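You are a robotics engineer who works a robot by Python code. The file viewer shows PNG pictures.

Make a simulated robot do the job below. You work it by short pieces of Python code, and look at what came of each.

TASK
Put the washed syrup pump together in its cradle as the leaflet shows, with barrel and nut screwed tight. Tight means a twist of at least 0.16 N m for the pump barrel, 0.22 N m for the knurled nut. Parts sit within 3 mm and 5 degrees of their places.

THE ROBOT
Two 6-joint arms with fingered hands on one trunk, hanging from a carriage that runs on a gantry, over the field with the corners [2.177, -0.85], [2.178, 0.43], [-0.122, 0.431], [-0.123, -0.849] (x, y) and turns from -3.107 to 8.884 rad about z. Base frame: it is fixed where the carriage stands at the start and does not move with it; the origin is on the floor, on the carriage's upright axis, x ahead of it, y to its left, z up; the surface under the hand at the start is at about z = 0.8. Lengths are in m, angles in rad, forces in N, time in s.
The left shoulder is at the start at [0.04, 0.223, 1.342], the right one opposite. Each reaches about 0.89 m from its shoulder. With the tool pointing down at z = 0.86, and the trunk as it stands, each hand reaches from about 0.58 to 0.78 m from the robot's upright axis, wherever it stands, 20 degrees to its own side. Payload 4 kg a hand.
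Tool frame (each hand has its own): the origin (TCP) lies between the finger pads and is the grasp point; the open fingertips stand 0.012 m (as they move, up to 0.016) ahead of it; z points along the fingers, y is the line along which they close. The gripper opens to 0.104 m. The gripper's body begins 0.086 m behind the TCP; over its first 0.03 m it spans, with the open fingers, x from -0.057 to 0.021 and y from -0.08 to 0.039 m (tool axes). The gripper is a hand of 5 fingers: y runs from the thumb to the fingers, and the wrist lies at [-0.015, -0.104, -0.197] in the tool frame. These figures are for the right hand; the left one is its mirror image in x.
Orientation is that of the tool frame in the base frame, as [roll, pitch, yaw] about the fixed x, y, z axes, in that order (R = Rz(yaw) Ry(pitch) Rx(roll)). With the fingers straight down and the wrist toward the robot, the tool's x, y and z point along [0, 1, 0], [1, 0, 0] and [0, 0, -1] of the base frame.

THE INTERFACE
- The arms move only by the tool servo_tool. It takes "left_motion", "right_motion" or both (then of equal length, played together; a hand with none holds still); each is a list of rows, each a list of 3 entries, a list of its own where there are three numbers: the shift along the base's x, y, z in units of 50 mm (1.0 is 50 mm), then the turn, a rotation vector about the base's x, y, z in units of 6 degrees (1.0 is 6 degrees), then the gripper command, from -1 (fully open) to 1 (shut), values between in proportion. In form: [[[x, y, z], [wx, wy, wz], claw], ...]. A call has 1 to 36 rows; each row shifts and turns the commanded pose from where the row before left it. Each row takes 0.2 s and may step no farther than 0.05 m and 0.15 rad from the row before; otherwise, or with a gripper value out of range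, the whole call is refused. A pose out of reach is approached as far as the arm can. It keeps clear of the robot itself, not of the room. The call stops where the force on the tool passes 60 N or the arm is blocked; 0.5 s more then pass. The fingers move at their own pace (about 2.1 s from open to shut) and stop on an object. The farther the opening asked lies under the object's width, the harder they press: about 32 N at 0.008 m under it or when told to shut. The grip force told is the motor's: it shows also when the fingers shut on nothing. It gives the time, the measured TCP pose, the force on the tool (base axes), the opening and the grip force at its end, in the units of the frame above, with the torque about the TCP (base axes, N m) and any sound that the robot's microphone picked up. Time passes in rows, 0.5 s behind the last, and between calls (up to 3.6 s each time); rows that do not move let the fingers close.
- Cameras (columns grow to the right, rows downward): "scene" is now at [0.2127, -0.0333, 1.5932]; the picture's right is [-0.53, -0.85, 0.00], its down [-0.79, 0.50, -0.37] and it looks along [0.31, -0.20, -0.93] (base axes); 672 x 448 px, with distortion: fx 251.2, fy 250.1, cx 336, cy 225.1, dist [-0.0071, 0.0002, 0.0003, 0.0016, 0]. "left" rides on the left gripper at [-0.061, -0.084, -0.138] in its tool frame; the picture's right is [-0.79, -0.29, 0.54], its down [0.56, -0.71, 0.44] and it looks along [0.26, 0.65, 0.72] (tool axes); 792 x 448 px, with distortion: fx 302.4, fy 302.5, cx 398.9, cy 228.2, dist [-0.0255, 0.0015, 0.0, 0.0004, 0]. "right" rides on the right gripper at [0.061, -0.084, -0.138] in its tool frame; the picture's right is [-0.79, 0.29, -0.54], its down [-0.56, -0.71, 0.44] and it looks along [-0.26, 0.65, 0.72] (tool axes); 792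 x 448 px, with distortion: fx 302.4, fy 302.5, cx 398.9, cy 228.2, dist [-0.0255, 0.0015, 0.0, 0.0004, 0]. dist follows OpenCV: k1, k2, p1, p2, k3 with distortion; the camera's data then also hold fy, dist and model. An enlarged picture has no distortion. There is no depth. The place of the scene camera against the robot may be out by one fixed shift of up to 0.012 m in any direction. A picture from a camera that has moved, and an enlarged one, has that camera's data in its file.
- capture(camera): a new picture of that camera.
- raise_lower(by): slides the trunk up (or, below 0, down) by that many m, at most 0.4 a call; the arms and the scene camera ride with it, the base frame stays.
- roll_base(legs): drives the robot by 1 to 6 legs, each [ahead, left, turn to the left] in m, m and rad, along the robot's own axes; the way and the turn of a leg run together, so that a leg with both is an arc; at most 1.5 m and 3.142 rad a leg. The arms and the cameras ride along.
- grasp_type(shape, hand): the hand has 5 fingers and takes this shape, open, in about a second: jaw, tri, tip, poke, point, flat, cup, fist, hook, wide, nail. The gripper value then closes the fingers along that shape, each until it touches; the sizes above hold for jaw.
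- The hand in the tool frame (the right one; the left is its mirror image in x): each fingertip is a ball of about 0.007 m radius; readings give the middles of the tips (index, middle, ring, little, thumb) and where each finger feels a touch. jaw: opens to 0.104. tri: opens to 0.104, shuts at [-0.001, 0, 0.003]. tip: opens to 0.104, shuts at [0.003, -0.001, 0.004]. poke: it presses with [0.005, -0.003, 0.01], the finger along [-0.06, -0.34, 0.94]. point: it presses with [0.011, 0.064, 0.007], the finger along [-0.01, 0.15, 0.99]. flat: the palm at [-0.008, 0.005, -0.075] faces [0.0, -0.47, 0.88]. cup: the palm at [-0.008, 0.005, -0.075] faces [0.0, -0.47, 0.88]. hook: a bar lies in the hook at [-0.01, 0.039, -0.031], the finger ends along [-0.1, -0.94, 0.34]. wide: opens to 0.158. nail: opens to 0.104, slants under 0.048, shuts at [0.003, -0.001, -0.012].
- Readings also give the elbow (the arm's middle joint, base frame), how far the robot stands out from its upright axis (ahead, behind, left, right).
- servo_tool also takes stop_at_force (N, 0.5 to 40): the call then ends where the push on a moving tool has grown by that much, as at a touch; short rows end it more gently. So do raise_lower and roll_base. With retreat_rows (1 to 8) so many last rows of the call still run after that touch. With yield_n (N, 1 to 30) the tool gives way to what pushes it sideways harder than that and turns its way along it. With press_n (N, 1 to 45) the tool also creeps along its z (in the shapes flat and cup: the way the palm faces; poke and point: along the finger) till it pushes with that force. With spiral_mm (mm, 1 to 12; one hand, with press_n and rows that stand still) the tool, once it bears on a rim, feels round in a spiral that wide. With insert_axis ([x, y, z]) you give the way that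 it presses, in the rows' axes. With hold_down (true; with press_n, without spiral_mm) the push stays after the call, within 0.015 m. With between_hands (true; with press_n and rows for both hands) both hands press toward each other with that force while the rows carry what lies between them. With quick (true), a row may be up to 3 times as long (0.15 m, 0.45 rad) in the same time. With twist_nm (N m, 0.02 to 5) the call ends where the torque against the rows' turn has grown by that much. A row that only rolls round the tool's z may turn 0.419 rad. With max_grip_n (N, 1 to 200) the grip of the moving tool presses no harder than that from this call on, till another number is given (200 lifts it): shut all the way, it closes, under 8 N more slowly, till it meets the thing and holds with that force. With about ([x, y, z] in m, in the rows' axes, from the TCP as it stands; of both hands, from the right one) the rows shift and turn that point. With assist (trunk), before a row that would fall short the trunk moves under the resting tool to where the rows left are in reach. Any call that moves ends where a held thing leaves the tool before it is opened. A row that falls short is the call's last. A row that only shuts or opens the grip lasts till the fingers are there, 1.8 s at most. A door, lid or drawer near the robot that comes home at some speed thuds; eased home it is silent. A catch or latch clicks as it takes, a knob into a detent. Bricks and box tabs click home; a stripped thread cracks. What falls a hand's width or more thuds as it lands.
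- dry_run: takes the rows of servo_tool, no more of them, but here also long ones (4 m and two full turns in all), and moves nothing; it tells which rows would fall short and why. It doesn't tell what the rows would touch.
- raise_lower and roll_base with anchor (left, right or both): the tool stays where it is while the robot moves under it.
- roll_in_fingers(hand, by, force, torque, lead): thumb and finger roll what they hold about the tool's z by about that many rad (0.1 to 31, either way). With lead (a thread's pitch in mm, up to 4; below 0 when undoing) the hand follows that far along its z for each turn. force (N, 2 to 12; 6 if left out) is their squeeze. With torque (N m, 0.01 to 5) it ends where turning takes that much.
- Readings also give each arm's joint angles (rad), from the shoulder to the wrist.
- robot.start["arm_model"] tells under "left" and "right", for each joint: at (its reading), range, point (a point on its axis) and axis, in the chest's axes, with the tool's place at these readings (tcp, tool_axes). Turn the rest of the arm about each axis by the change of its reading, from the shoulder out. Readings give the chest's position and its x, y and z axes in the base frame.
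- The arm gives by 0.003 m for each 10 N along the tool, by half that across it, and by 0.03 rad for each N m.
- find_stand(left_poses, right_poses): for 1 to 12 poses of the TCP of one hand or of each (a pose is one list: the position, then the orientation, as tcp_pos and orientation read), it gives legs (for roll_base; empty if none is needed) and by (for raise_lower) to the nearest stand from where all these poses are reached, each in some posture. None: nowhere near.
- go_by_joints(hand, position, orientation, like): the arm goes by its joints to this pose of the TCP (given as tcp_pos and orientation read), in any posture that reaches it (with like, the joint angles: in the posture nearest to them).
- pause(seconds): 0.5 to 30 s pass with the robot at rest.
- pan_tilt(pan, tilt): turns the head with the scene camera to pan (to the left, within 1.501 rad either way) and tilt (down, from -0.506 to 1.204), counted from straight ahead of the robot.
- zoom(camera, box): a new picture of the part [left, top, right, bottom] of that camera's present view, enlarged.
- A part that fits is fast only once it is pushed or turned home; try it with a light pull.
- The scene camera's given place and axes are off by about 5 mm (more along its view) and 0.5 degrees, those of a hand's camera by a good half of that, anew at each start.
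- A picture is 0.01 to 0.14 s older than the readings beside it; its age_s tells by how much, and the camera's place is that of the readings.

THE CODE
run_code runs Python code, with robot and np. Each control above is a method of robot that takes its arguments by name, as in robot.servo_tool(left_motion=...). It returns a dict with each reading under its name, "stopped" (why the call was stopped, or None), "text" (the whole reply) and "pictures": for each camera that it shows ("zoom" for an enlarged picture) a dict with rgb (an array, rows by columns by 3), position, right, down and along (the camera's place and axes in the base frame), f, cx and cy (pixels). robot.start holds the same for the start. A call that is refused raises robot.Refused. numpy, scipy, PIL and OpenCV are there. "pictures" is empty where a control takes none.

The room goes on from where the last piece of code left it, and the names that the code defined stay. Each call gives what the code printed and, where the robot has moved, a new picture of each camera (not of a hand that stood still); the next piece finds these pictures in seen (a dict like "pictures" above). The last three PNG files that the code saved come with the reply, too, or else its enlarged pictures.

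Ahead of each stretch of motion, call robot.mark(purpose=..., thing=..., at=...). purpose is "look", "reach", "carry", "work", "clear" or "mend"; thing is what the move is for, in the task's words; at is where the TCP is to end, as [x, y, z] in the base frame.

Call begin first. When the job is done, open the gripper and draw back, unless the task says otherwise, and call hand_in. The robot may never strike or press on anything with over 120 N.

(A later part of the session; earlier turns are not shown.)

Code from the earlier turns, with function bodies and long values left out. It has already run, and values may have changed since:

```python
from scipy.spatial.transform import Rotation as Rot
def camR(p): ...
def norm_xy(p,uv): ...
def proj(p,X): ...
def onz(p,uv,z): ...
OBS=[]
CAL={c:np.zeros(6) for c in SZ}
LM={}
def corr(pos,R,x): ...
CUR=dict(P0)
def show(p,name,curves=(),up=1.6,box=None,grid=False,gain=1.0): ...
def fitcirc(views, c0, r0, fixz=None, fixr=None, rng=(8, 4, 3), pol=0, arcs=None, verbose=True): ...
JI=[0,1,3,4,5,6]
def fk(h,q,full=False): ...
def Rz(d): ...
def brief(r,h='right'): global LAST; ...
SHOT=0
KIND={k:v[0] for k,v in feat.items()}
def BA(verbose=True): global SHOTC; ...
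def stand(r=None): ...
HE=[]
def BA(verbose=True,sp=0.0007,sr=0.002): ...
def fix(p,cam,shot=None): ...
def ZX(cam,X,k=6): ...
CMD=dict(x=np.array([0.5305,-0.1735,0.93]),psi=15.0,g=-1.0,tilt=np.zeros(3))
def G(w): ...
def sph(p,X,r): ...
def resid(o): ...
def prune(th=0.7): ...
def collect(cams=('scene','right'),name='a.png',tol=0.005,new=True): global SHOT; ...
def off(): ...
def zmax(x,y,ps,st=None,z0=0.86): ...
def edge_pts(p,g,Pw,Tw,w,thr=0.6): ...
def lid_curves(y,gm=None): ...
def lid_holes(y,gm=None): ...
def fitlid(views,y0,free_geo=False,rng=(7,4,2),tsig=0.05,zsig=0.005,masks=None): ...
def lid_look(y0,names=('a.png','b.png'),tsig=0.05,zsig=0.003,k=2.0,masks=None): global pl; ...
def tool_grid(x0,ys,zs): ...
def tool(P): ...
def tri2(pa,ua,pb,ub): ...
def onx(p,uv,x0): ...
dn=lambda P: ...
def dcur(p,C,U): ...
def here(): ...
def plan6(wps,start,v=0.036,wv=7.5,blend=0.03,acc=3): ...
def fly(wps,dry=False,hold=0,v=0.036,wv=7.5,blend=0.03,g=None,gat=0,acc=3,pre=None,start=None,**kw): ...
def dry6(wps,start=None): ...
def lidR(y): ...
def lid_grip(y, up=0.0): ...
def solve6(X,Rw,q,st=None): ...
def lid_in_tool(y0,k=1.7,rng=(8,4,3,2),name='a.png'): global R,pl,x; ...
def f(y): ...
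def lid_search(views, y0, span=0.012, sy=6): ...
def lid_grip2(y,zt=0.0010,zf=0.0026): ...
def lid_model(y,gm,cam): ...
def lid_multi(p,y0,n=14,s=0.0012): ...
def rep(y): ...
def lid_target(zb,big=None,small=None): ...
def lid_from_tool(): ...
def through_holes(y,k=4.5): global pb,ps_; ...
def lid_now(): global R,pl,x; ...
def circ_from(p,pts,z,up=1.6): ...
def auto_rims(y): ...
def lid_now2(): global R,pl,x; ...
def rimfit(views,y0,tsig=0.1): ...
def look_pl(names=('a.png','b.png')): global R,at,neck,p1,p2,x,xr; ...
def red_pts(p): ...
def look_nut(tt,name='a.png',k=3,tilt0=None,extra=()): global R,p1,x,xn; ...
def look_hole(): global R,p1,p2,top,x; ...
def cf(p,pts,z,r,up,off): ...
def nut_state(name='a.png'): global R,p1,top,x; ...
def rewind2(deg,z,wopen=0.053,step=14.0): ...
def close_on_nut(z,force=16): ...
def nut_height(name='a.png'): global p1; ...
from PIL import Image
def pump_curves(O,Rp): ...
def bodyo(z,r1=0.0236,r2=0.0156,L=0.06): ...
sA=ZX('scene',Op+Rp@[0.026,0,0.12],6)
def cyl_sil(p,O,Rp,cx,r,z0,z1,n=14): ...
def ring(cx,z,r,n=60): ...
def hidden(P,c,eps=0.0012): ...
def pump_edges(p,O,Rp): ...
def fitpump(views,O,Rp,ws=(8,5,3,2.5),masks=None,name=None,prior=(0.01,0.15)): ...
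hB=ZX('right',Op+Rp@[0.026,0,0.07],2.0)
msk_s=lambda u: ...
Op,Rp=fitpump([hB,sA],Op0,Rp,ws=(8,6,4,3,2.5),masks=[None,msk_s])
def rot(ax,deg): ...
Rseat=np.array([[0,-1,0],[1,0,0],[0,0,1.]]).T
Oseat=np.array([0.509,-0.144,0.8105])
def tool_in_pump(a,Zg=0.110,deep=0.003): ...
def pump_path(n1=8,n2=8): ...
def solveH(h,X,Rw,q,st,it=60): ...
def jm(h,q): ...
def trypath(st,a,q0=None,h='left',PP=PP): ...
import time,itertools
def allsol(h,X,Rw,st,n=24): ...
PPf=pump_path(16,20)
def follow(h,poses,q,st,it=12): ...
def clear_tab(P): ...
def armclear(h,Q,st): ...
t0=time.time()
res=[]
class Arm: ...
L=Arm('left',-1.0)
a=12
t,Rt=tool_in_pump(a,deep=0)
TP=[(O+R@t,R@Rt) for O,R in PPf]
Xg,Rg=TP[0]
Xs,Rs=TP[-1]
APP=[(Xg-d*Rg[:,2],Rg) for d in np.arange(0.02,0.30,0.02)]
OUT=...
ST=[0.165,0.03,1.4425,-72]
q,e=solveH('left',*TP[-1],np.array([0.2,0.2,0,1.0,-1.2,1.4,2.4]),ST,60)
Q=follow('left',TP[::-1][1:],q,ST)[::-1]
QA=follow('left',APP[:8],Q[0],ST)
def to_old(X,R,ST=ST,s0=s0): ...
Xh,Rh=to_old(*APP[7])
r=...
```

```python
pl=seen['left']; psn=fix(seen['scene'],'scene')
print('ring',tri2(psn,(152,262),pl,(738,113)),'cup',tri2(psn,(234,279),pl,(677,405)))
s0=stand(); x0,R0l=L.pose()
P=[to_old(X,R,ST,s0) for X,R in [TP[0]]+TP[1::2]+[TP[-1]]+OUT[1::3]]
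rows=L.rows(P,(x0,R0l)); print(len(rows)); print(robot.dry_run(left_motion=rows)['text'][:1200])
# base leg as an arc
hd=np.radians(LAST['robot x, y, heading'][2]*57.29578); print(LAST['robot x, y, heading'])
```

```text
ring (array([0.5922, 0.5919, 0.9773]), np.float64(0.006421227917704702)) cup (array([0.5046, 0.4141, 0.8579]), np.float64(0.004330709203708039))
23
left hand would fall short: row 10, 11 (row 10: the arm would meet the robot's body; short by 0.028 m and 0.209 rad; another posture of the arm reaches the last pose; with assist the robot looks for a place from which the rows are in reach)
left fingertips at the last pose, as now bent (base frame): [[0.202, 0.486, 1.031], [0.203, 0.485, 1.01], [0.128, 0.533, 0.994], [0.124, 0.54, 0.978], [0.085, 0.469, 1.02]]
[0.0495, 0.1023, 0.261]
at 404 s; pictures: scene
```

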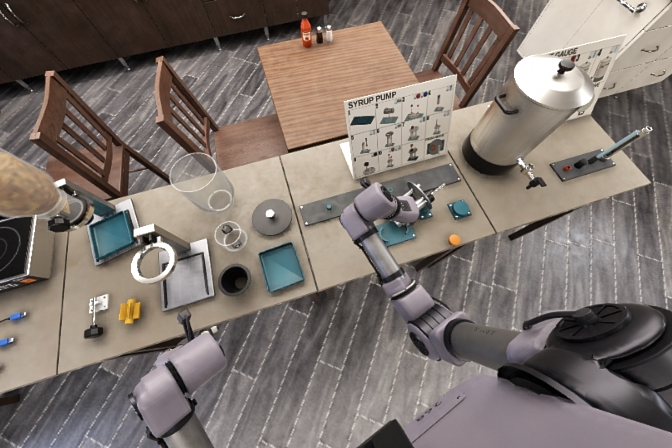

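```python
def drystand(st,TPx,step=2):
    P=[to_old(X,R,st,s0) for X,R in [APP[4],TPx[0]]+TPx[1::step]+[TPx[-1]]+OUT[1::3]]
    t=robot.dry_run(left_motion=L.rows(P,(x0,R0l)))['text'].split('\n')[0]; return t
for hd in(-62,-68,-74,-80):
  for x in(0.09,0.12,0.15):
    for y in(-0.06,0.0,0.06,0.12):
        st=[x,y,1.4425,hd]
        q,e=solveH('left',*TP[-1],np.array([0.2,0.2,0,1.0,-1.2,1.4,2.4]),st,60)
        if e>1e-3: continue
        Q=follow('left',TP[::-1][1:],q,st)[::-1]
        if len(Q)<len(TP): continue
        QA=follow('left',APP,Q[0],st); QO=follow('left',OUT,Q[-1],st)
        print(st,'m %.2f p %.2f e %.2f'%(min(jm('left',q) for q in Q),np.abs(Q[:,5]).min(),Q[:,3].min()),'app',len(QA)-1,'out',len(QO)-1,QO[:,3].min().round(2),drystand(st,TP)[:130])
```

```text
[0.09, -0.06, 1.4425, -62] m 0.04 p 0.59 e 0.13 app 2 out 0 0.13 left hand would fall short: row 1, 2, 22, 23 (row 1: joint 4 at its end (1 is at the shoulder); short by 0.032 m and 0.087 rad; an
[0.12, -0.06, 1.4425, -62] m 0.12 p 0.57 e 0.48 app 5 out 1 0.31 left hand would fall short: row 22, 23 (row 22: joint 3 at its end (1 is at the shoulder); short by 0.008 m and 0.0 rad; another p
[0.12, 0.0, 1.4425, -62] m 0.19 p 0.54 e 0.43 app 10 out 1 0.22 left hand would fall short: row 22, 23 (row 22: joint 3 at its end (1 is at the shoulder); short by 0.011 m and 0.0 rad; another p
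[0.12, 0.06, 1.4425, -62] m 0.14 p 0.52 e 0.24 app 12 out 0 0.24 left hand would fall short: row 11, 22, 23 (row 11: the arm would meet the robot's body; short by 0.015 m and 0.122 rad; another p
[0.15, -0.06, 1.4425, -62] m 0.18 p 0.53 e 0.66 app 8 out 8 0.31 left hand would fall short: row 11 (row 11: the arm would meet the robot's body; short by 0.008 m and 0.052 rad; another posture o
[0.15, 0.0, 1.4425, -62] m 0.12 p 0.51 e 0.62 app 12 out 8 0.36 left hand would fall short: row 11, 12 (row 11: the arm would meet the robot's body; short by 0.032 m and 0.227 rad; another postu
[0.15, 0.06, 1.4425, -62] m 0.07 p 0.51 e 0.50 app 13 out 8 0.14 left hand would fall short: row 10, 11, 12, 13 (row 10: the arm would meet the robot's body; short by 0.006 m and 0.052 rad; anoth
[0.15, 0.12, 1.4425, -62] m 0.03 p 0.50 e 0.25 app 14 out 0 0.25 left hand would fall short: row 10, 11, 12, 13, 14, 15, 16, 22 (row 10: the arm would meet the robot's body; short by 0.02 m and 0
[0.09, 0.0, 1.4425, -68] m 0.06 p 0.63 e 0.21 app 2 out 0 0.21 left hand would fall short: row 1, 22, 23 (row 1: joint 4 at its end (1 is at the shoulder); short by 0.032 m and 0.035 rad; anoth
[0.12, -0.06, 1.4425, -68] m 0.07 p 0.68 e 0.54 app 2 out 1 0.39 left hand would fall short: row 1, 2, 23 (row 1: joint 4 at its end (1 is at the shoulder); short by 0.03 m and 0.035 rad; another
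[0.12, 0.0, 1.4425, -68] m 0.14 p 0.64 e 0.52 app 5 out 1 0.36 left hand would fall short: row 23 (row 23: joint 3 at its end (1 is at the shoulder); short by 0.034 m and 0.0 rad; another postu
[0.12, 0.06, 1.4425, -68] m 0.20 p 0.55 e 0.40 app 11 out 1 0.18 left hand would fall short: row 22, 23 (row 22: joint 3 at its end (1 is at the shoulder); short by 0.015 m and 0.0 rad; another p
[0.15, -0.06, 1.4425, -68] m 0.15 p 0.64 e 0.71 app 5 out 8 0.32 every row is in reach
[0.15, 0.0, 1.4425, -68] m 0.16 p 0.62 e 0.69 app 10 out 8 0.45 left hand would fall short: row 11 (row 11: the arm would meet the robot's body; short by 0.016 m and 0.122 rad; another posture o
[0.15, 0.06, 1.4425, -68] m 0.12 p 0.57 e 0.60 app 11 out 8 0.34 left hand would fall short: row 11, 12 (row 11: the arm would meet the robot's body; short by 0.028 m and 0.209 rad; another postu
[0.15, 0.12, 1.4425, -68] m 0.09 p 0.50 e 0.43 app 13 out 1 0.28 left hand would fall short: row 11, 12, 13, 22 (row 11: the arm would meet the robot's body; short by 0.037 m and 0.279 rad; anoth
[0.09, 0.06, 1.4425, -74] m 0.06 p 0.60 e 0.16 app 2 out 0 0.16 left hand would fall short: row 1, 22, 23 (row 1: joint 4 at its end (1 is at the shoulder); short by 0.049 m and 0.017 rad; anoth
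[0.12, -0.06, 1.4425, -74] m 0.00 p 0.79 e 0.58 app 0 out 2 0.09 left hand would fall short: row 1, 2, 23 (row 1: joint 4 at its end (1 is at the shoulder); short by 0.078 m and 0.035 rad; anothe
[0.12, 0.0, 1.4425, -74] m 0.06 p 0.71 e 0.58 app 2 out 4 0.09 left hand would fall short: row 1, 2, 23 (row 1: joint 4 at its end (1 is at the shoulder); short by 0.033 m and 0.017 rad; anothe
[0.12, 0.06, 1.4425, -74] m 0.13 p 0.61 e 0.50 app 5 out 1 0.34 left hand would fall short: row 22 (row 22: joint 3 at its end (1 is at the shoulder); short by 0.006 m and 0.0 rad; another postu
[0.12, 0.12, 1.4425, -74] m 0.19 p 0.52 e 0.32 app 10 out 0 0.32 left hand would fall short: row 22, 23 (row 22: joint 3 at its end (1 is at the shoulder); short by 0.025 m and 0.0 rad; another p
[0.15, -0.06, 1.4425, -74] m 0.09 p 0.74 e 0.74 app 3 out 8 0.28 left hand would fall short: row 1 (row 1: joint 4 at its end (1 is at the shoulder); short by 0.039 m and 0.017 rad; another postu
[0.15, 0.0, 1.4425, -74] m 0.14 p 0.72 e 0.74 app 5 out 8 0.47 every row is in reach
[0.15, 0.06, 1.4425, -74] m 0.17 p 0.62 e 0.68 app 10 out 8 0.45 left hand would fall short: row 11 (row 11: the arm would meet the robot's body; short by 0.009 m and 0.07 rad; another posture of
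[0.15, 0.12, 1.4425, -74] m 0.15 p 0.53 e 0.55 app 10 out 8 0.25 left hand would fall short: row 11, 12 (row 11: the arm would meet the robot's body; short by 0.013 m and 0.105 rad; another postu
[0.12, 0.06, 1.4425, -80] m 0.03 p 0.68 e 0.57 app 1 out 8 0.11 left hand would fall short: row 1, 2 (row 1: joint 4 at its end (1 is at the shoulder); short by 0.058 m and 0.087 rad; another po
[0.12, 0.12, 1.4425, -80] m 0.10 p 0.58 e 0.44 app 4 out 1 0.23 left hand would fall short: row 22 (row 22: joint 3 at its end (1 is at the shoulder); short by 0.011 m and 0.0 rad; another postu
[0.15, -0.06, 1.4425, -80] m 0.02 p 0.84 e 0.75 app 0 out 4 0.35 left hand would fall short: row 1, 2, 23 (row 1: joint 4 at its end (1 is at the shoulder); short by 0.088 m and 0.087 rad; anothe
[0.15, 0.0, 1.4425, -80] m 0.06 p 0.79 e 0.77 app 2 out 8 0.45 left hand would fall short: row 1, 2 (row 1: joint 4 at its end (1 is at the shoulder); short by 0.047 m and 0.07 rad; another pos
[0.15, 0.06, 1.4425, -80] m 0.11 p 0.68 e 0.73 app 4 out 8 0.52 every row is in reach
[0.15, 0.12, 1.4425, -80] m 0.17 p 0.58 e 0.63 app 8 out 8 0.38 every row is in reach
at 404 s; pictures: scene
```

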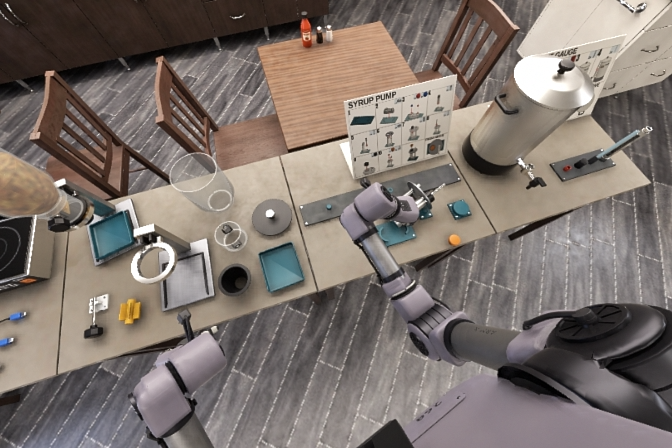

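```python
def leg_to(x,y,hd_deg):
    x0_,y0_,h0=LAST['robot x, y, heading']; th=np.radians(hd_deg)-h0; d=np.array([[np.cos(h0),np.sin(h0)],[-np.sin(h0),np.cos(h0)]])@[x-x0_,y-y0_]
    if abs(th)<1e-4: return [float(d[0]),float(d[1]),0.0]
    a_,b_=np.sin(th)/th,(1-np.cos(th))/th; v=np.linalg.solve([[a_,-b_],[b_,a_]],d); return [float(v[0]),float(v[1]),float(th)]
lg=leg_to(0.152,0.05,-76); print(lg)
robot.mark(purpose='mend',thing='toppled pump',at=[0.53,-0.243,1.017])
r=brief(robot.roll_base(legs=[lg]),'left'); print(r['robot x, y, heading'],r['chest position'],r['right_tcp_pos'])
r=brief(robot.pan_tilt(pan=0.72,tilt=1.19),'left')
```

```text
[0.12786794537228433, 0.007798853857129384, -1.5874502315156906]
t 408.4 stop None pos [0.5176, -0.255, 1.0163] psi 10.9 zaxis [-0.    -0.312 -0.95 ] F [-0.2, 0.1, -0.4] T [-0.02, 0.01, 0.0] w 0.1038 gf 0.1
[0.1513, 0.0462, -1.355] [0.1501, 0.0476, 1.4436] [-0.1141, -0.4026, 0.9683]
t 410.3 stop None pos [0.5175, -0.2552, 1.0164] psi 10.9 zaxis [-0.    -0.312 -0.95 ] F [0.3, -0.3, 0.2] T [0.03, 0.01, -0.01] w 0.1038 gf 0.0
at 410 s; pictures: scene, right, left
```

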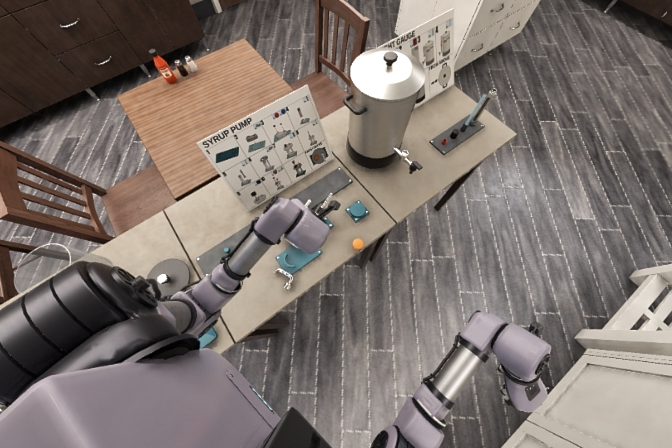

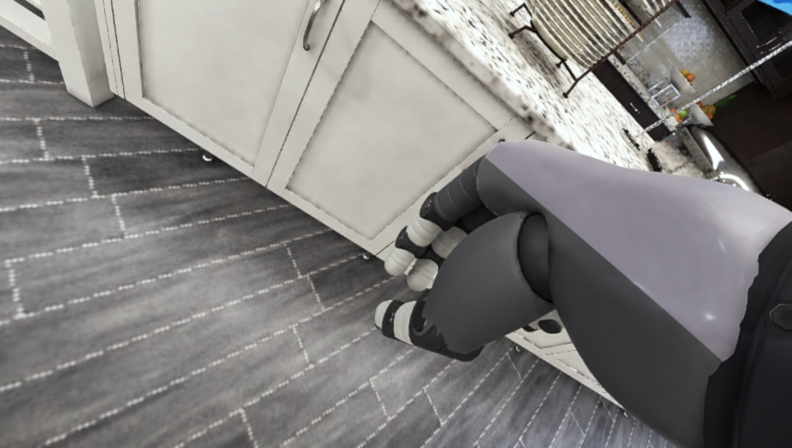

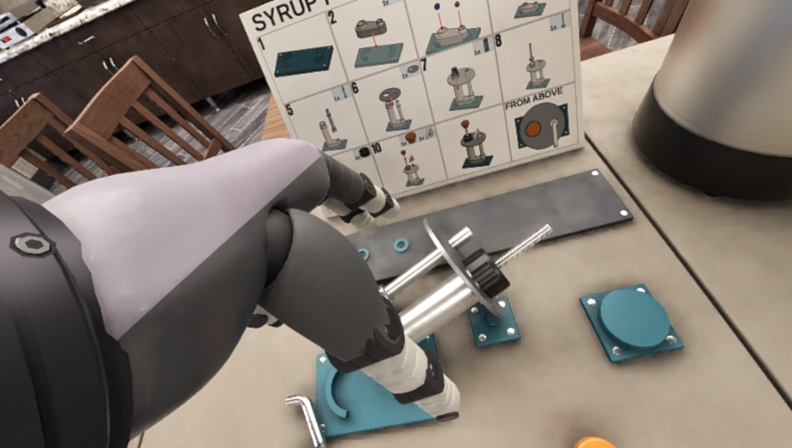

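```python
L.calib('c.png')
lA=ZX('left',Op+Rp@[0.026,0,0.13],3.5); sB=ZX('scene',Op+Rp@[0.026,0,0.12],6)
show(lA,'a.png',pump_curves(Op,Rp),up=1.8); show(sB,'b.png',pump_curves(Op,Rp),up=1.8)
```

```text
obs [('s', 'p_nr', np.float64(0.1)), ('s', 's_fr', np.float64(0.1)), ('l', 'c_fl', np.float64(0.1)), ('l', 'p_fl', np.float64(0.0)), ('l', 'p_nl', np.float64(0.0)), ('l', 'p_nr', np.float64(0.1)), ('l', 's_fr', np.float64(0.0))]
CAL [-0.3  1.1 -2.1  2.1  4.9  2.5] shot {'left': [0.8, 0.2, -0.1, 0.1, 3.2, -0.5], 'scene': [0.0, 0.3, -0.2, -1.5, -0.1, -0.7]}
tcp by cam [ 0.5175 -0.2554  1.0156] read [ 0.5175 -0.2552  1.0164] rot diff [-0.16  0.03 -0.08]
at 410 s; pictures: c.png, a.png, b.png
```

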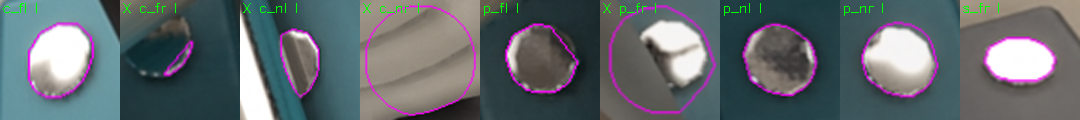

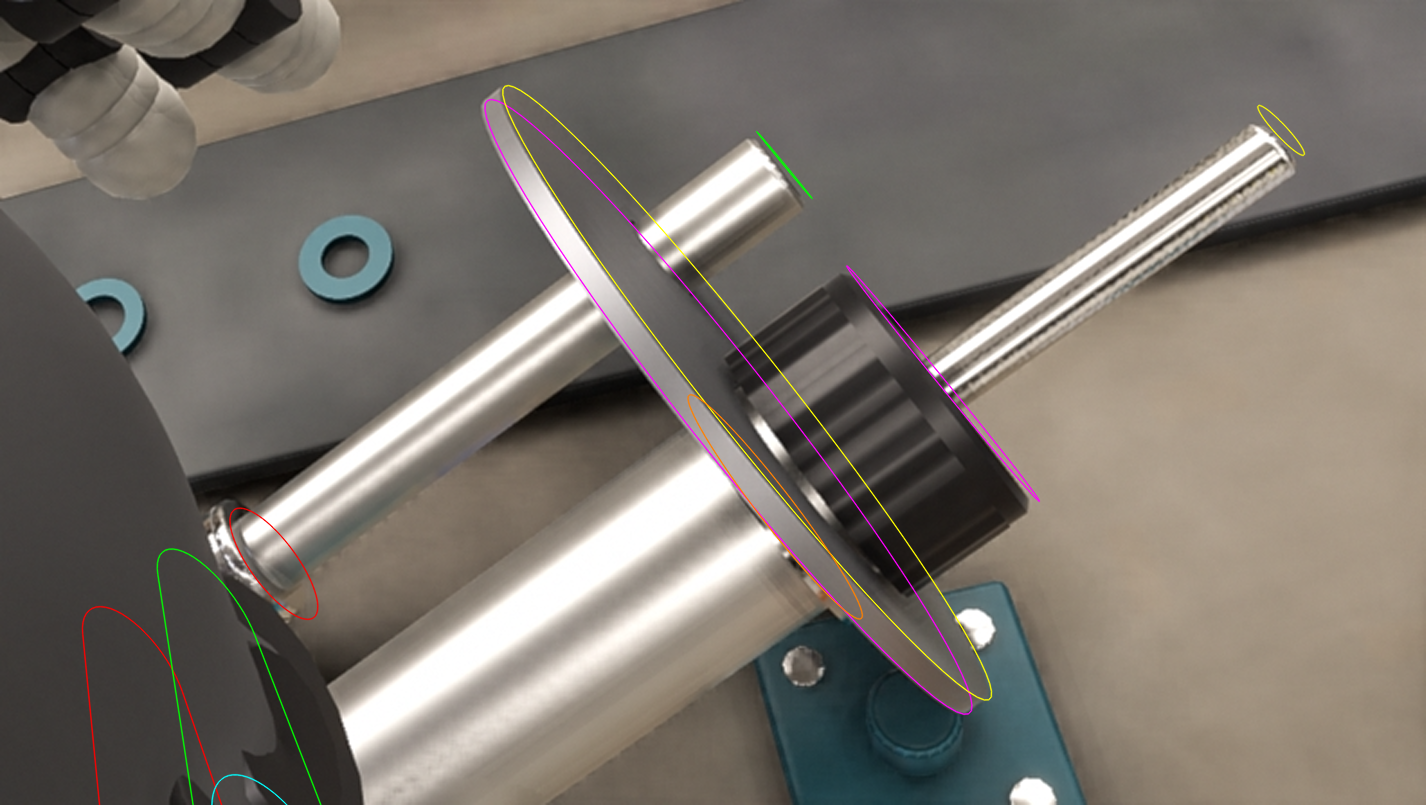

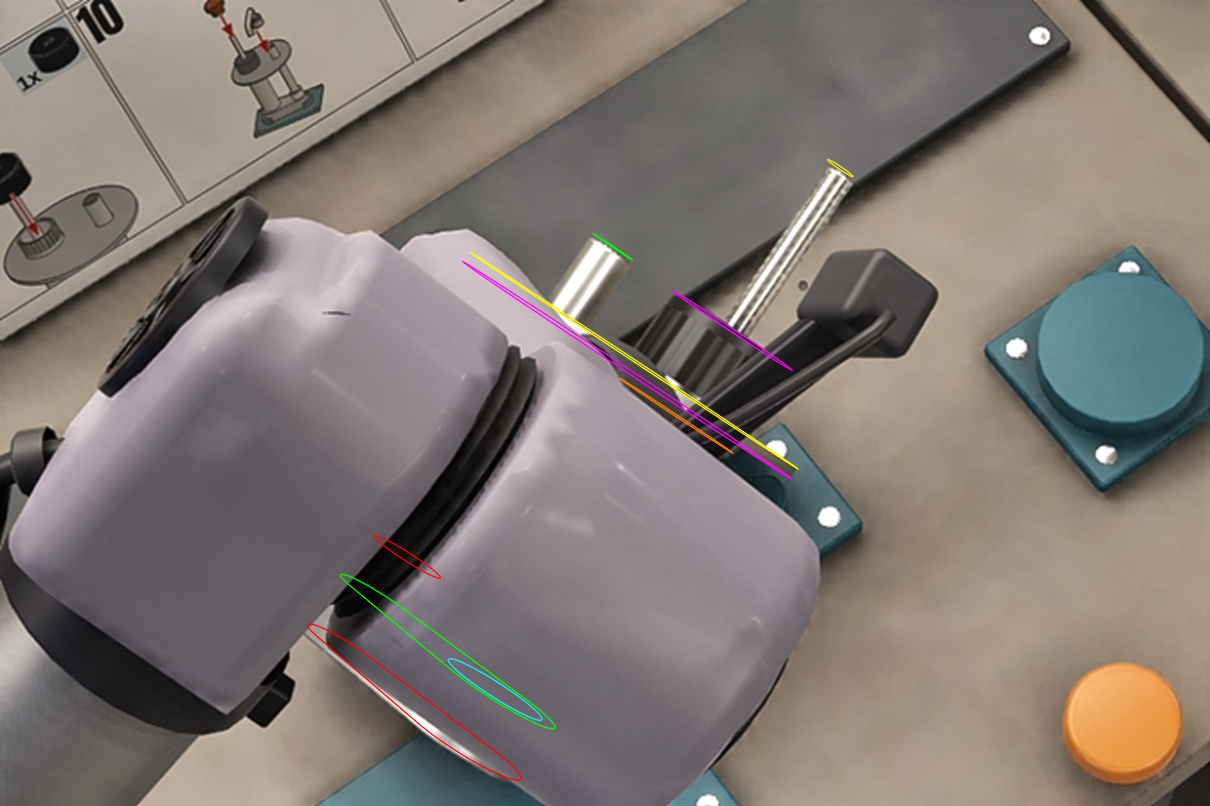

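```python
msk_l=lambda u:(u[:,0]>215)|((u[:,0]>140)&(u[:,1]<320))
msk_sB=lambda u:(u[:,1]<170)&(u[:,0]>300)
Op,Rp=fitpump([hB,sA,lA,sB],Op,Rp,ws=(6,4,3,2.5),masks=[None,msk_s,msk_l,msk_sB])
show(lA,'a.png',pump_curves(Op,Rp),up=1.8)
xc,Rc=L.campose(); tips=np.array(LAST['left_fingertips']); ims=[]
for i in(0,1,4):
    X=xc+Rc@tips[i]; pz=ZX('left',X); im=show(pz,None,[sph(pz,X,0.007)] if 'sph' in globals() else [X],up=1); ims.append(im[:,150:650])
Image.fromarray(np.hstack(ims)).save('b.png')
```

```text
n 369 med mm 0.18 O [ 0.5346 -0.1805  0.8315] Xp [ 0.936  0.201 -0.288] Zp [ 0.289 -0.907  0.306]
at 410 s; pictures: a.png, b.png
```

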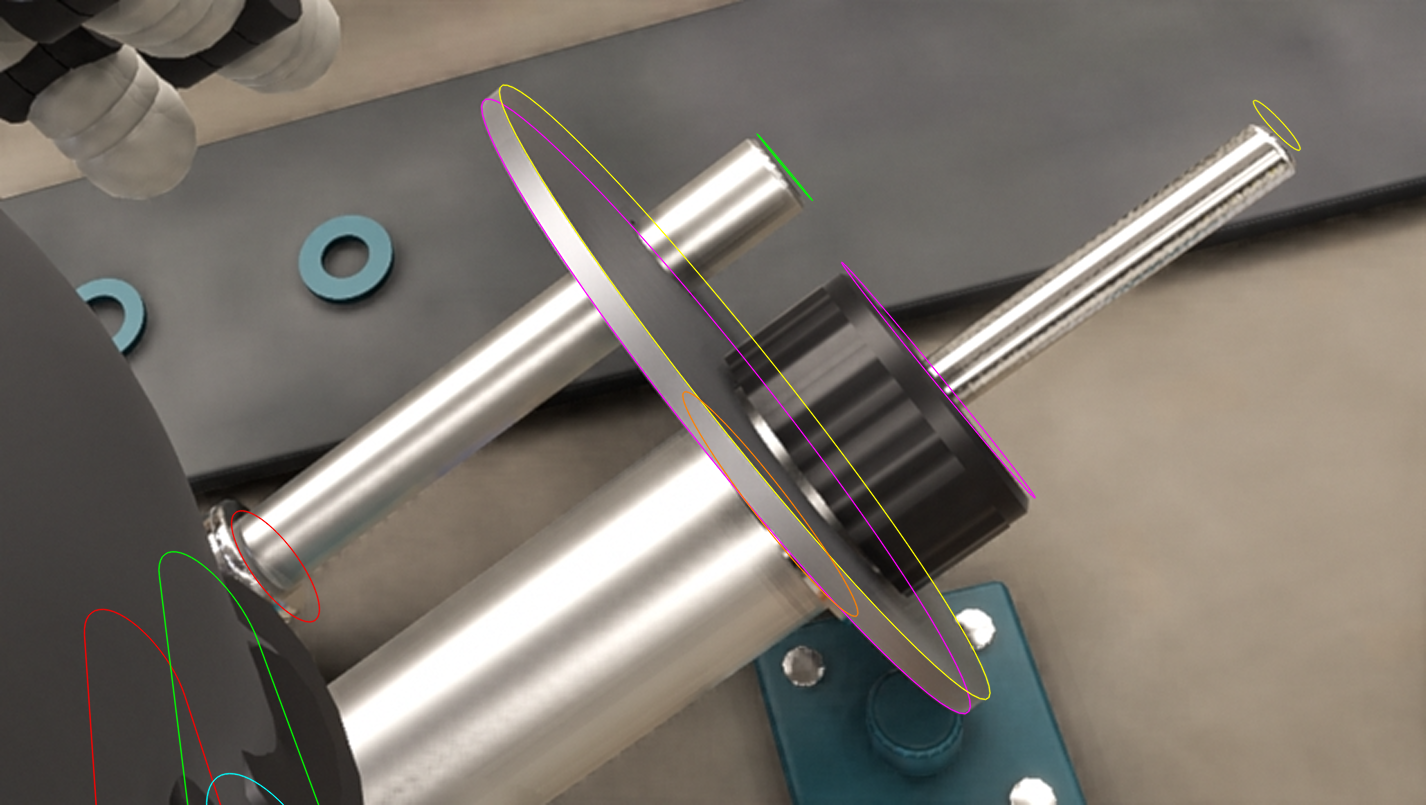

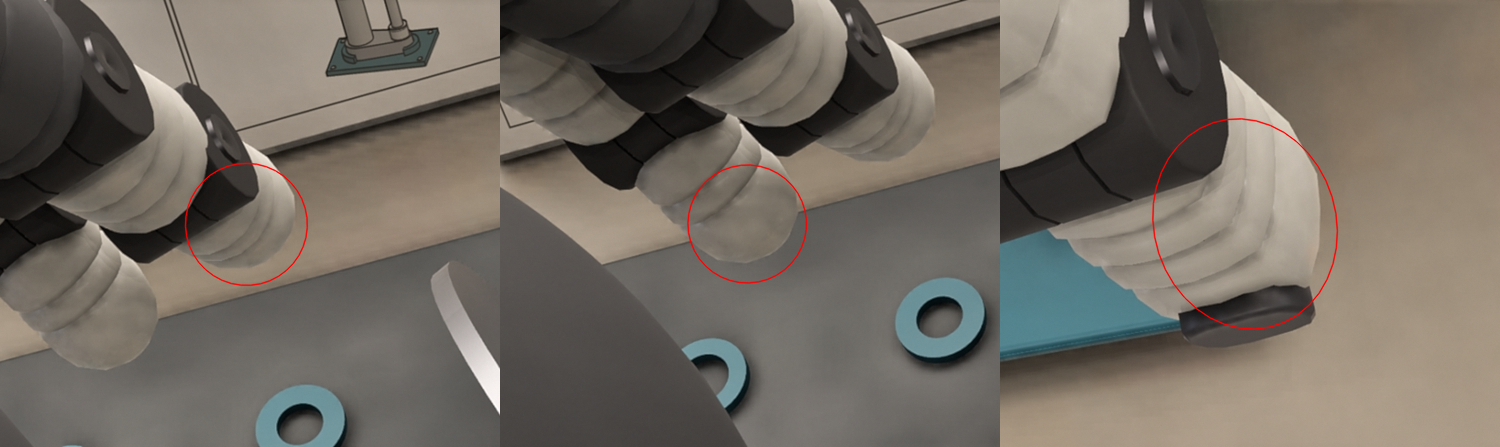

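```python
AA=12; t,Rt=tool_in_pump(AA,Zg=0.108,deep=0.001); Xg,Rg=Op+Rp@t,Rp@Rt
print(Xg,Rg.round(3))
PPf=pump_path(16,20); TP=[(O+R@t,R@Rt) for O,R in PPf]
rows=L.rows([(Xg-0.09*Rg[:,2],Rg),TP[0]]+TP[1::2]+[TP[-1]],L.here()); print(robot.dry_run(left_motion=rows)['text'].split('\n')[0])
robot.mark(purpose='mend',thing='pump barrel',at=[float(v) for v in Xg])
r=L.fly([(Xg-0.09*Rg[:,2],Rg)],v=0.02,wv=4,g=G(0.053),hold=1,max_grip_n=32)
L.calib(); print(r['left_fingertips'],r['left_joint angles'])
lA2=ZX('left',Op+Rp@[0.026,0,0.13],2.5); show(lA2,'a.png',pump_curves(Op,Rp),up=1.8)
xc,Rc=L.campose(); print('tcp in pump',((xc-Op)@Rp*1000).round(1),'want',((Xg-0.09*Rg[:,2]-Op)@Rp*1000).round(1),np.degrees(Rot.from_matrix(Rg@Rc.T).as_rotvec()).round(2))
```

```text
[ 0.5658 -0.2788  0.8636] [[-0.289  0.957 -0.001]
 [ 0.907  0.274 -0.32 ]
 [-0.306 -0.093 -0.947]]
left hand would fall short: row 1 (row 1: joint 4 at its end (1 is at the shoulder); short by 0.021 m and 0.017 rad; another posture of the arm reaches the last pose; with assist the robot looks for a place from which the rows are in reach)
Traceback (most recent call last):
  File "code182", line 6, in <module>
    r=L.fly([(Xg-0.09*Rg[:,2],Rg)],v=0.02,wv=4,g=G(0.053),hold=1,max_grip_n=32)
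  File "code175", line 38, in fly
    return s.run(rows,dry,**kw)
           ~~~~~^^^^^^^^^^^^^^^
  File "code175", line 30, in run
    assert ok,t
           ^^
AssertionError: left hand would fall short: row 6 (row 6: joint 4 at its end (1 is at the shoulder); short by 0.011 m and 0.017 rad; another posture of the arm reaches the last pose; with assist the robot looks for a place from which the rows are in reach)
left fingertips at the last pose, as now bent (base frame): [[0.625, -0.244, 0.944], [0.62, -0.225, 0.937], [0.552, -0.21, 0.994], [0.545, -0.194, 0.996], [0.509, -0.266, 0.953]]
at 410 s; pictures: scene
```

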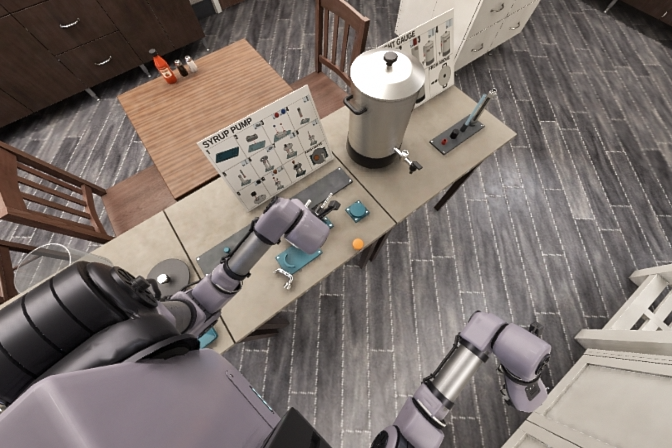

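```python
st=stand(); qn=np.array(LAST['left_joint angles']); print(st,qn)
for a_ in(8,12,16,20,24):
    t,Rt=tool_in_pump(a_,Zg=0.108,deep=0.001); Xg,Rg=Op+Rp@t,Rp@Rt
    Q=follow('left',[(Xg-d*Rg[:,2],Rg) for d in(0.12,0.09,0.06,0.03,0)],qn,st,40)
    TP=[(O+R@t,R@Rt) for O,R in PPf]
    rows=L.rows([(Xg-0.09*Rg[:,2],Rg),(Xg-0.05*Rg[:,2],Rg),TP[0]]+TP[1::2]+[TP[-1]],L.here())
    print(a_,Q[1:,4].round(2),robot.dry_run(left_motion=rows)['text'].split('\n')[0][:150])
```

```text
[0.1501, 0.0475, 1.4436, np.float64(-77.74837163736605)] [-0.188  0.225  0.     2.307  2.749  1.838 -1.569]
8 [] left hand would fall short: row 1, 2, 3 (row 1: joint 4 at its end (1 is at the shoulder); short by 0.055 m and 0.07 rad; another posture of the arm r
12 [] left hand would fall short: row 1 (row 1: joint 4 at its end (1 is at the shoulder); short by 0.021 m and 0.017 rad; another posture of the arm reache
16 [2.77 2.74 2.71 2.69 2.66] left hand would fall short: row 12 (row 12: the arm would meet the robot's body; short by 0.003 m and 0.017 rad; another posture of the arm reaches th
20 [2.58 2.58 2.57 2.56 2.54] left hand would fall short: row 12, 13 (row 12: the arm would meet the robot's body; short by 0.012 m and 0.087 rad; another posture of the arm reache
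24 [2.4  2.41 2.43 2.43 2.43] left hand would fall short: row 12, 13 (row 12: the arm would meet the robot's body; short by 0.02 m and 0.157 rad; another posture of the arm reaches
at 410 s; pictures: scene
```

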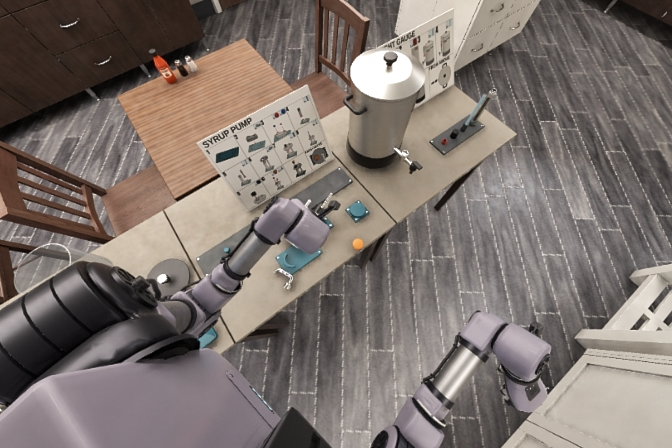

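```python
def carry_path(O1,yaw,n2=20,z=0.835):
    out=[]
    for s in np.linspace(0,1,n2):
        R=Rz(yaw+(-90-yaw)*s); k=np.clip((s-0.35)/0.65,0,1); k=k*k*(3-2*k); O=(O1+[0.012*min(1,s/0.15),0,0])*(1-k)+Oseat*k; O[2]=z; out.append((O,R))
    return out
PV=pump_path(16,20)[:16]; PPf=PV+carry_path(PV[-1][0],np.degrees(np.arctan2(PV[-1][1][1,0],PV[-1][1][0,0])))+[(Oseat,Rseat)]
AA=13; t,Rt=tool_in_pump(AA,Zg=0.108,deep=0.001); Xg,Rg=Op+Rp@t,Rp@Rt; TP=[(O+R@t,R@Rt) for O,R in PPf]
t15,Rt15=tool_in_pump(15.5,Zg=0.108,deep=0.001); Rg15=Rp@Rt15; Xpre=Xg-0.09*Rg15[:,2]
rows=L.rows([(Xpre,Rg15),TP[0]]+TP[1:]+[TP[-1]],L.here()); 
rows=L.rows([(Xpre,Rg15),TP[0]]+TP[1:14:2]+TP[14:],L.here()); tx=robot.dry_run(left_motion=rows)['text'].split('\n')[0]; print(len(rows),tx)
assert tx.startswith('every')
r=L.fly([(Xpre,Rg15)],v=0.02,wv=4,g=G(0.053),hold=1,max_grip_n=32)
L.calib(); print(r['left_fingertips'],r['left_joint angles'])
lA2=ZX('left',Op+Rp@[0.026,0,0.13],2.5); show(lA2,'a.png',pump_curves(Op,Rp),up=1.8)
xc,Rc=L.campose(); print('tcp in pump',((xc-Op)@Rp*1000).round(1),'want',((Xpre-Op)@Rp*1000).round(1),np.degrees(Rot.from_matrix(Rg15@Rc.T).as_rotvec()).round(2))
```

```text
32 left hand would fall short: row 12 (row 12: the arm would meet the robot's body; short by 0.006 m and 0.035 rad; another posture of the arm reaches the last pose; with assist the robot looks for a place from which the rows are in reach)
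Traceback (most recent call last):
  File "code184", line 11, in <module>
    assert tx.startswith('every')
           ~~~~~~~~~~~~~^^^^^^^^^
AssertionError
at 410 s; pictures: scene
```

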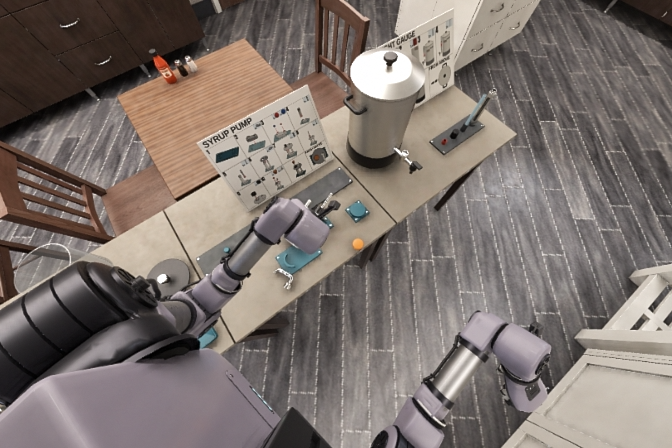

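```python
ZT=0.802
def decomp(R):  # R = Rz(yaw) Ry(roll) Rx(tilt)
    e=Rot.from_matrix(R).as_euler('xyz',degrees=True); return e[2],e[1],e[0]
def compose(yaw,roll,tilt): return Rot.from_euler('xyz',[tilt,roll,yaw],degrees=True).as_matrix()
B0=bodyo(0); B0=np.vstack([B0,np.linspace(B0[39],B0[40],20),np.linspace(B0[64],B0[0],20)]); B1=B0+[0,0,0.0205]
def floorz(P):
    z=np.full(len(P),ZT); on=(P[:,0]<0.550)&(P[:,0]>0.466)&(P[:,1]<-0.097)&(P[:,1]>-0.243); z[on]=0.8105
    r1=np.hypot(P[:,0]-0.509,P[:,1]+0.144); r2=np.hypot(P[:,0]-0.508,P[:,1]+0.204)
    z[((r1>0.0245)&(r1<0.030)&(P[:,1]>-0.142))|((r2>0.0165)&(r2<0.022)&(P[:,1]<-0.204))]=0.8185
    z[P[:,0]>0.636]=0.81
    return z
y0,r0,t0_=decomp(Rp); print(y0,r0,t0_)
S0=Op+Rp@[0.06,0,0]
def pivot_path(n=16,yaw1=-8,dx=0.008):
    out=[]
    for s in np.linspace(0,1,n):
        R=compose(y0+(yaw1-y0)*s**1.5,r0,t0_*(1-s))
        # small end's centre swings about its lowest rim point
        S=S0+0.0156*(R[:,1]-Rp[:,1])+[dx*s,0,0]; O=S-R@[0.06,0,0]
        P=B0@R.T+O; sm=B0[:,0]>0.05; O[2]+=(ZT-P[sm,2].min()); P=np.vstack([B0,B1])@R.T+O
        out.append((O,R,(P[:,2]-floorz(P))[np.tile(~sm,2)].min()))
    return out
PV=pivot_path(); 
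for O,R,c in PV: print(O.round(4),np.round(decomp(R),1),'clear %.1f'%(c*1000))
print('z shift at start',(PV[0][0]-Op)*1000)
PPf=[(O+(Op-PV[0][0])*(1-i/15),R) for i,(O,R,c) in enumerate(PV)]+carry_path(PV[-1][0],-8)+[(Oseat,Rseat)]
TP=[(O+R@t,R@Rt) for O,R in PPf]
rows=L.rows([(Xpre,Rg15),TP[0]]+TP[1:14:2]+TP[14:],L.here()); tx=robot.dry_run(left_motion=rows)['text'].split('\n')[0]; print(len(rows),tx)
```

```text
12.139255228748643 16.75154007262949 71.36743433262805
[ 0.5346 -0.1805  0.8341] [12.1 16.8 71.4] clear -1.1
[ 0.5347 -0.179   0.8337] [11.8 16.8 66.6] clear -0.9
[ 0.5348 -0.1773  0.8332] [11.2 16.8 61.9] clear -0.7
[ 0.5349 -0.1755  0.8326] [10.3 16.8 57.1] clear -0.4
[ 0.535  -0.1736  0.8319] [ 9.4 16.8 52.3] clear -0.1
[ 0.5352 -0.1716  0.8312] [ 8.3 16.8 47.6] clear 0.9
[ 0.5354 -0.1695  0.8304] [ 7.  16.8 42.8] clear 1.3
[ 0.5357 -0.1674  0.8295] [ 5.7 16.8 38.1] clear 1.7
[ 0.5361 -0.1653  0.8286] [ 4.3 16.8 33.3] clear 2.2
[ 0.5365 -0.1632  0.8277] [ 2.8 16.8 28.5] clear 2.8
[ 0.537  -0.1611  0.8268] [ 1.2 16.8 23.8] clear 3.4
[ 0.5376 -0.159   0.8259] [-0.5 16.8 19. ] clear 4.3
[ 0.5383 -0.1569  0.8251] [-2.3 16.8 14.3] clear 4.7
[ 0.5391 -0.1548  0.8244] [-4.1 16.8  9.5] clear 5.4
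[ 0.5399 -0.1527  0.824 ] [-6.  16.8  4.8] clear 6.3
[ 0.5409 -0.1508  0.8238] [-8.  16.8  0. ] clear 7.5
z shift at start [0.     0.     2.6283]
32 every row is in reach
at 410 s; pictures: scene
```

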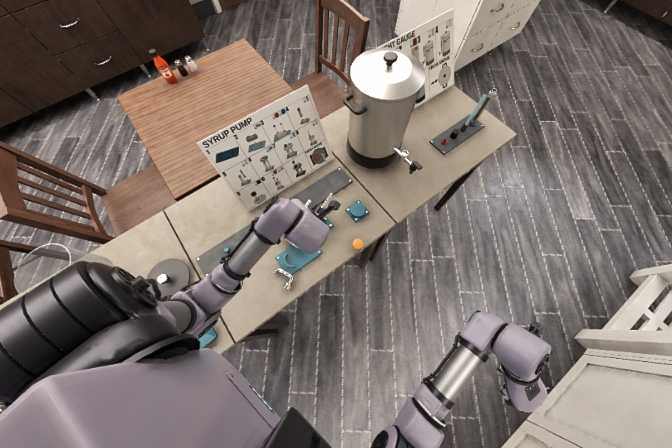

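```python
robot.mark(purpose='mend',thing='pump barrel',at=[float(v) for v in Xg])
r=L.fly([(Xpre,Rg15)],v=0.02,wv=4,g=G(0.053),hold=1,max_grip_n=32)
L.calib(); print(r['left_fingertips'],r['left_joint angles'])
lA2=ZX('left',Op+Rp@[0.026,0,0.13],2.5); show(lA2,'a.png',pump_curves(Op,Rp),up=1.8)
xc,Rc=L.campose(); print('tcp in pump',((xc-Op)@Rp*1000).round(1),'want',((Xpre-Op)@Rp*1000).round(1),np.degrees(Rot.from_matrix(Rg15@Rc.T).as_rotvec()).round(2))
```

```text
t 412.1 stop None pos [0.5619, -0.2501, 0.9498] psi 16.9 zaxis [ 0.056 -0.296 -0.954] F [-0.4, 0.3, 0.8] T [0.0, 0.01, 0.01] w 0.0523 gf 0.1
    left joints allow a turn about the tool's z of: [0.698, -0.349]
obs [('s', 'c_fl', np.float64(0.1)), ('s', 'c_nr', np.float64(0.2)), ('s', 'p_nr', np.float64(0.2)), ('s', 's_fl', np.float64(0.0)), ('s', 's_fr', np.float64(0.2)), ('l', 'c_fl', np.float64(0.1)), ('l', 'p_nl', np.float64(0.0)), ('l', 'p_nr', np.float64(0.1)), ('l', 's_fr', np.float64(0.0))]
CAL [-0.2  1.6 -2.3  2.8  5.1  2.1] shot {'left': [-0.1, 0.3, -0.3, 0.2, 1.1, -0.3], 'scene': [-0.1, 0.5, -0.6, -1.2, 0.2, -0.3]}
tcp by cam [ 0.561  -0.2526  0.9501] read [ 0.5619 -0.2501  0.9498] rot diff [-0.07 -0.03  0.04]
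[[-0.0091, 0.0332, 0.0038], [0.0098, 0.0323, 0.004], [0.0264, -0.0076, -0.0555], [0.0427, -0.0102, -0.0612], [0.0005, -0.0338, 0.0034]] [-0.19, 0.29, 0.0, 2.075, 2.77, 1.7, -1.382]
tcp in pump [-23.9  86.2 109.4] want [-23.8  85.8 108. ] [-0.33 -0.01  0.08]
at 412 s; pictures: scene, left, a.png
```

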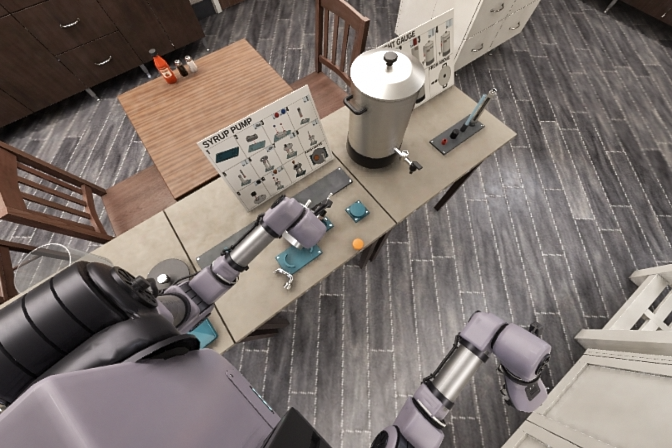

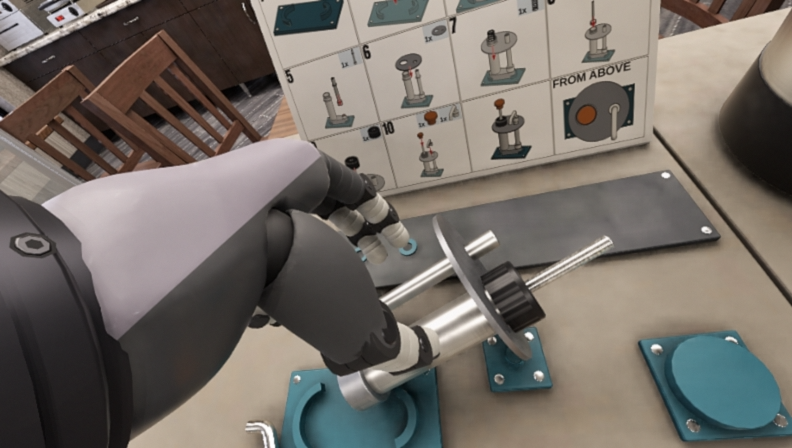

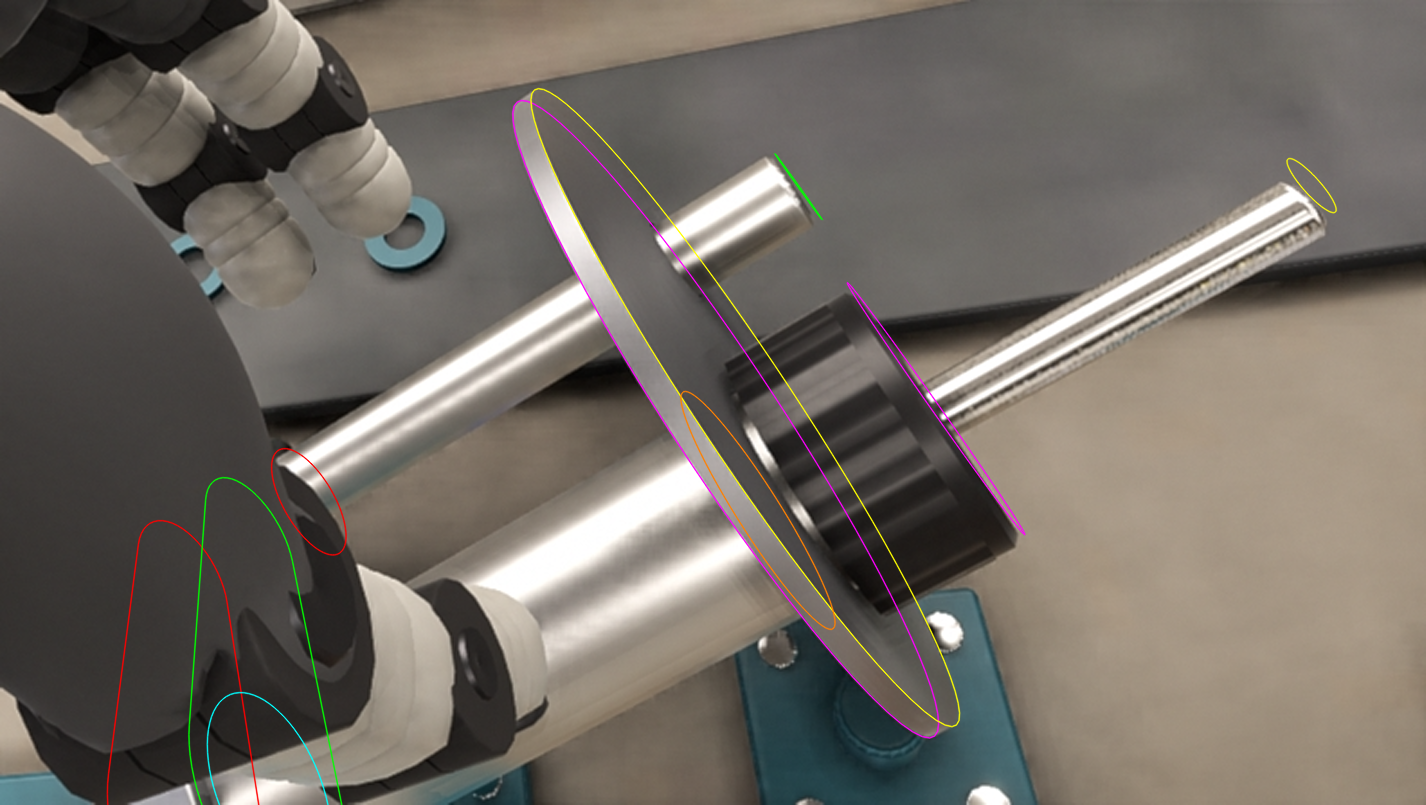

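```python
_pe=pump_edges
def pump_edges(p,O,Rp,lid=None):
    P,T=_pe(p,O,Rp)
    if NOLID[0]:
        k=~(np.abs(np.hypot(P[:,0]-0.026,P[:,1])-0.066)<1e-4); P,T=P[k],T[k]
    return P,T
NOLID=[True]
msk_l2=lambda u:(u[:,0]>310)|((u[:,0]>200)&(u[:,1]<300))
On,Rn=fitpump([hB,sA,lA,sB,lA2],Op,Rp,ws=(7,5,3,2.5),masks=[None,msk_s,msk_l,msk_sB,msk_l2]); NOLID[0]=False
print('grip point shift in pump frame mm',(((On+Rn@[0,0,0.108])-(Op+Rp@[0,0,0.108]))@Rp*1000).round(1),decomp(Rn))
show(lA2,'a.png',pump_curves(On,Rn),up=1.8); show(hB,'b.png',pump_curves(On,Rn),up=1.8)
```

```text
n 260 med mm 0.18 O [ 0.5345 -0.1783  0.8358] Xp [ 0.934  0.212 -0.288] Zp [ 0.289 -0.922  0.258]
grip point shift in pump frame mm [ 0.3 -0.5 -0.8] (np.float64(12.794965098365543), np.float64(16.723504108406804), np.float64(74.35260529383325))
at 412 s; pictures: a.png, b.png
```

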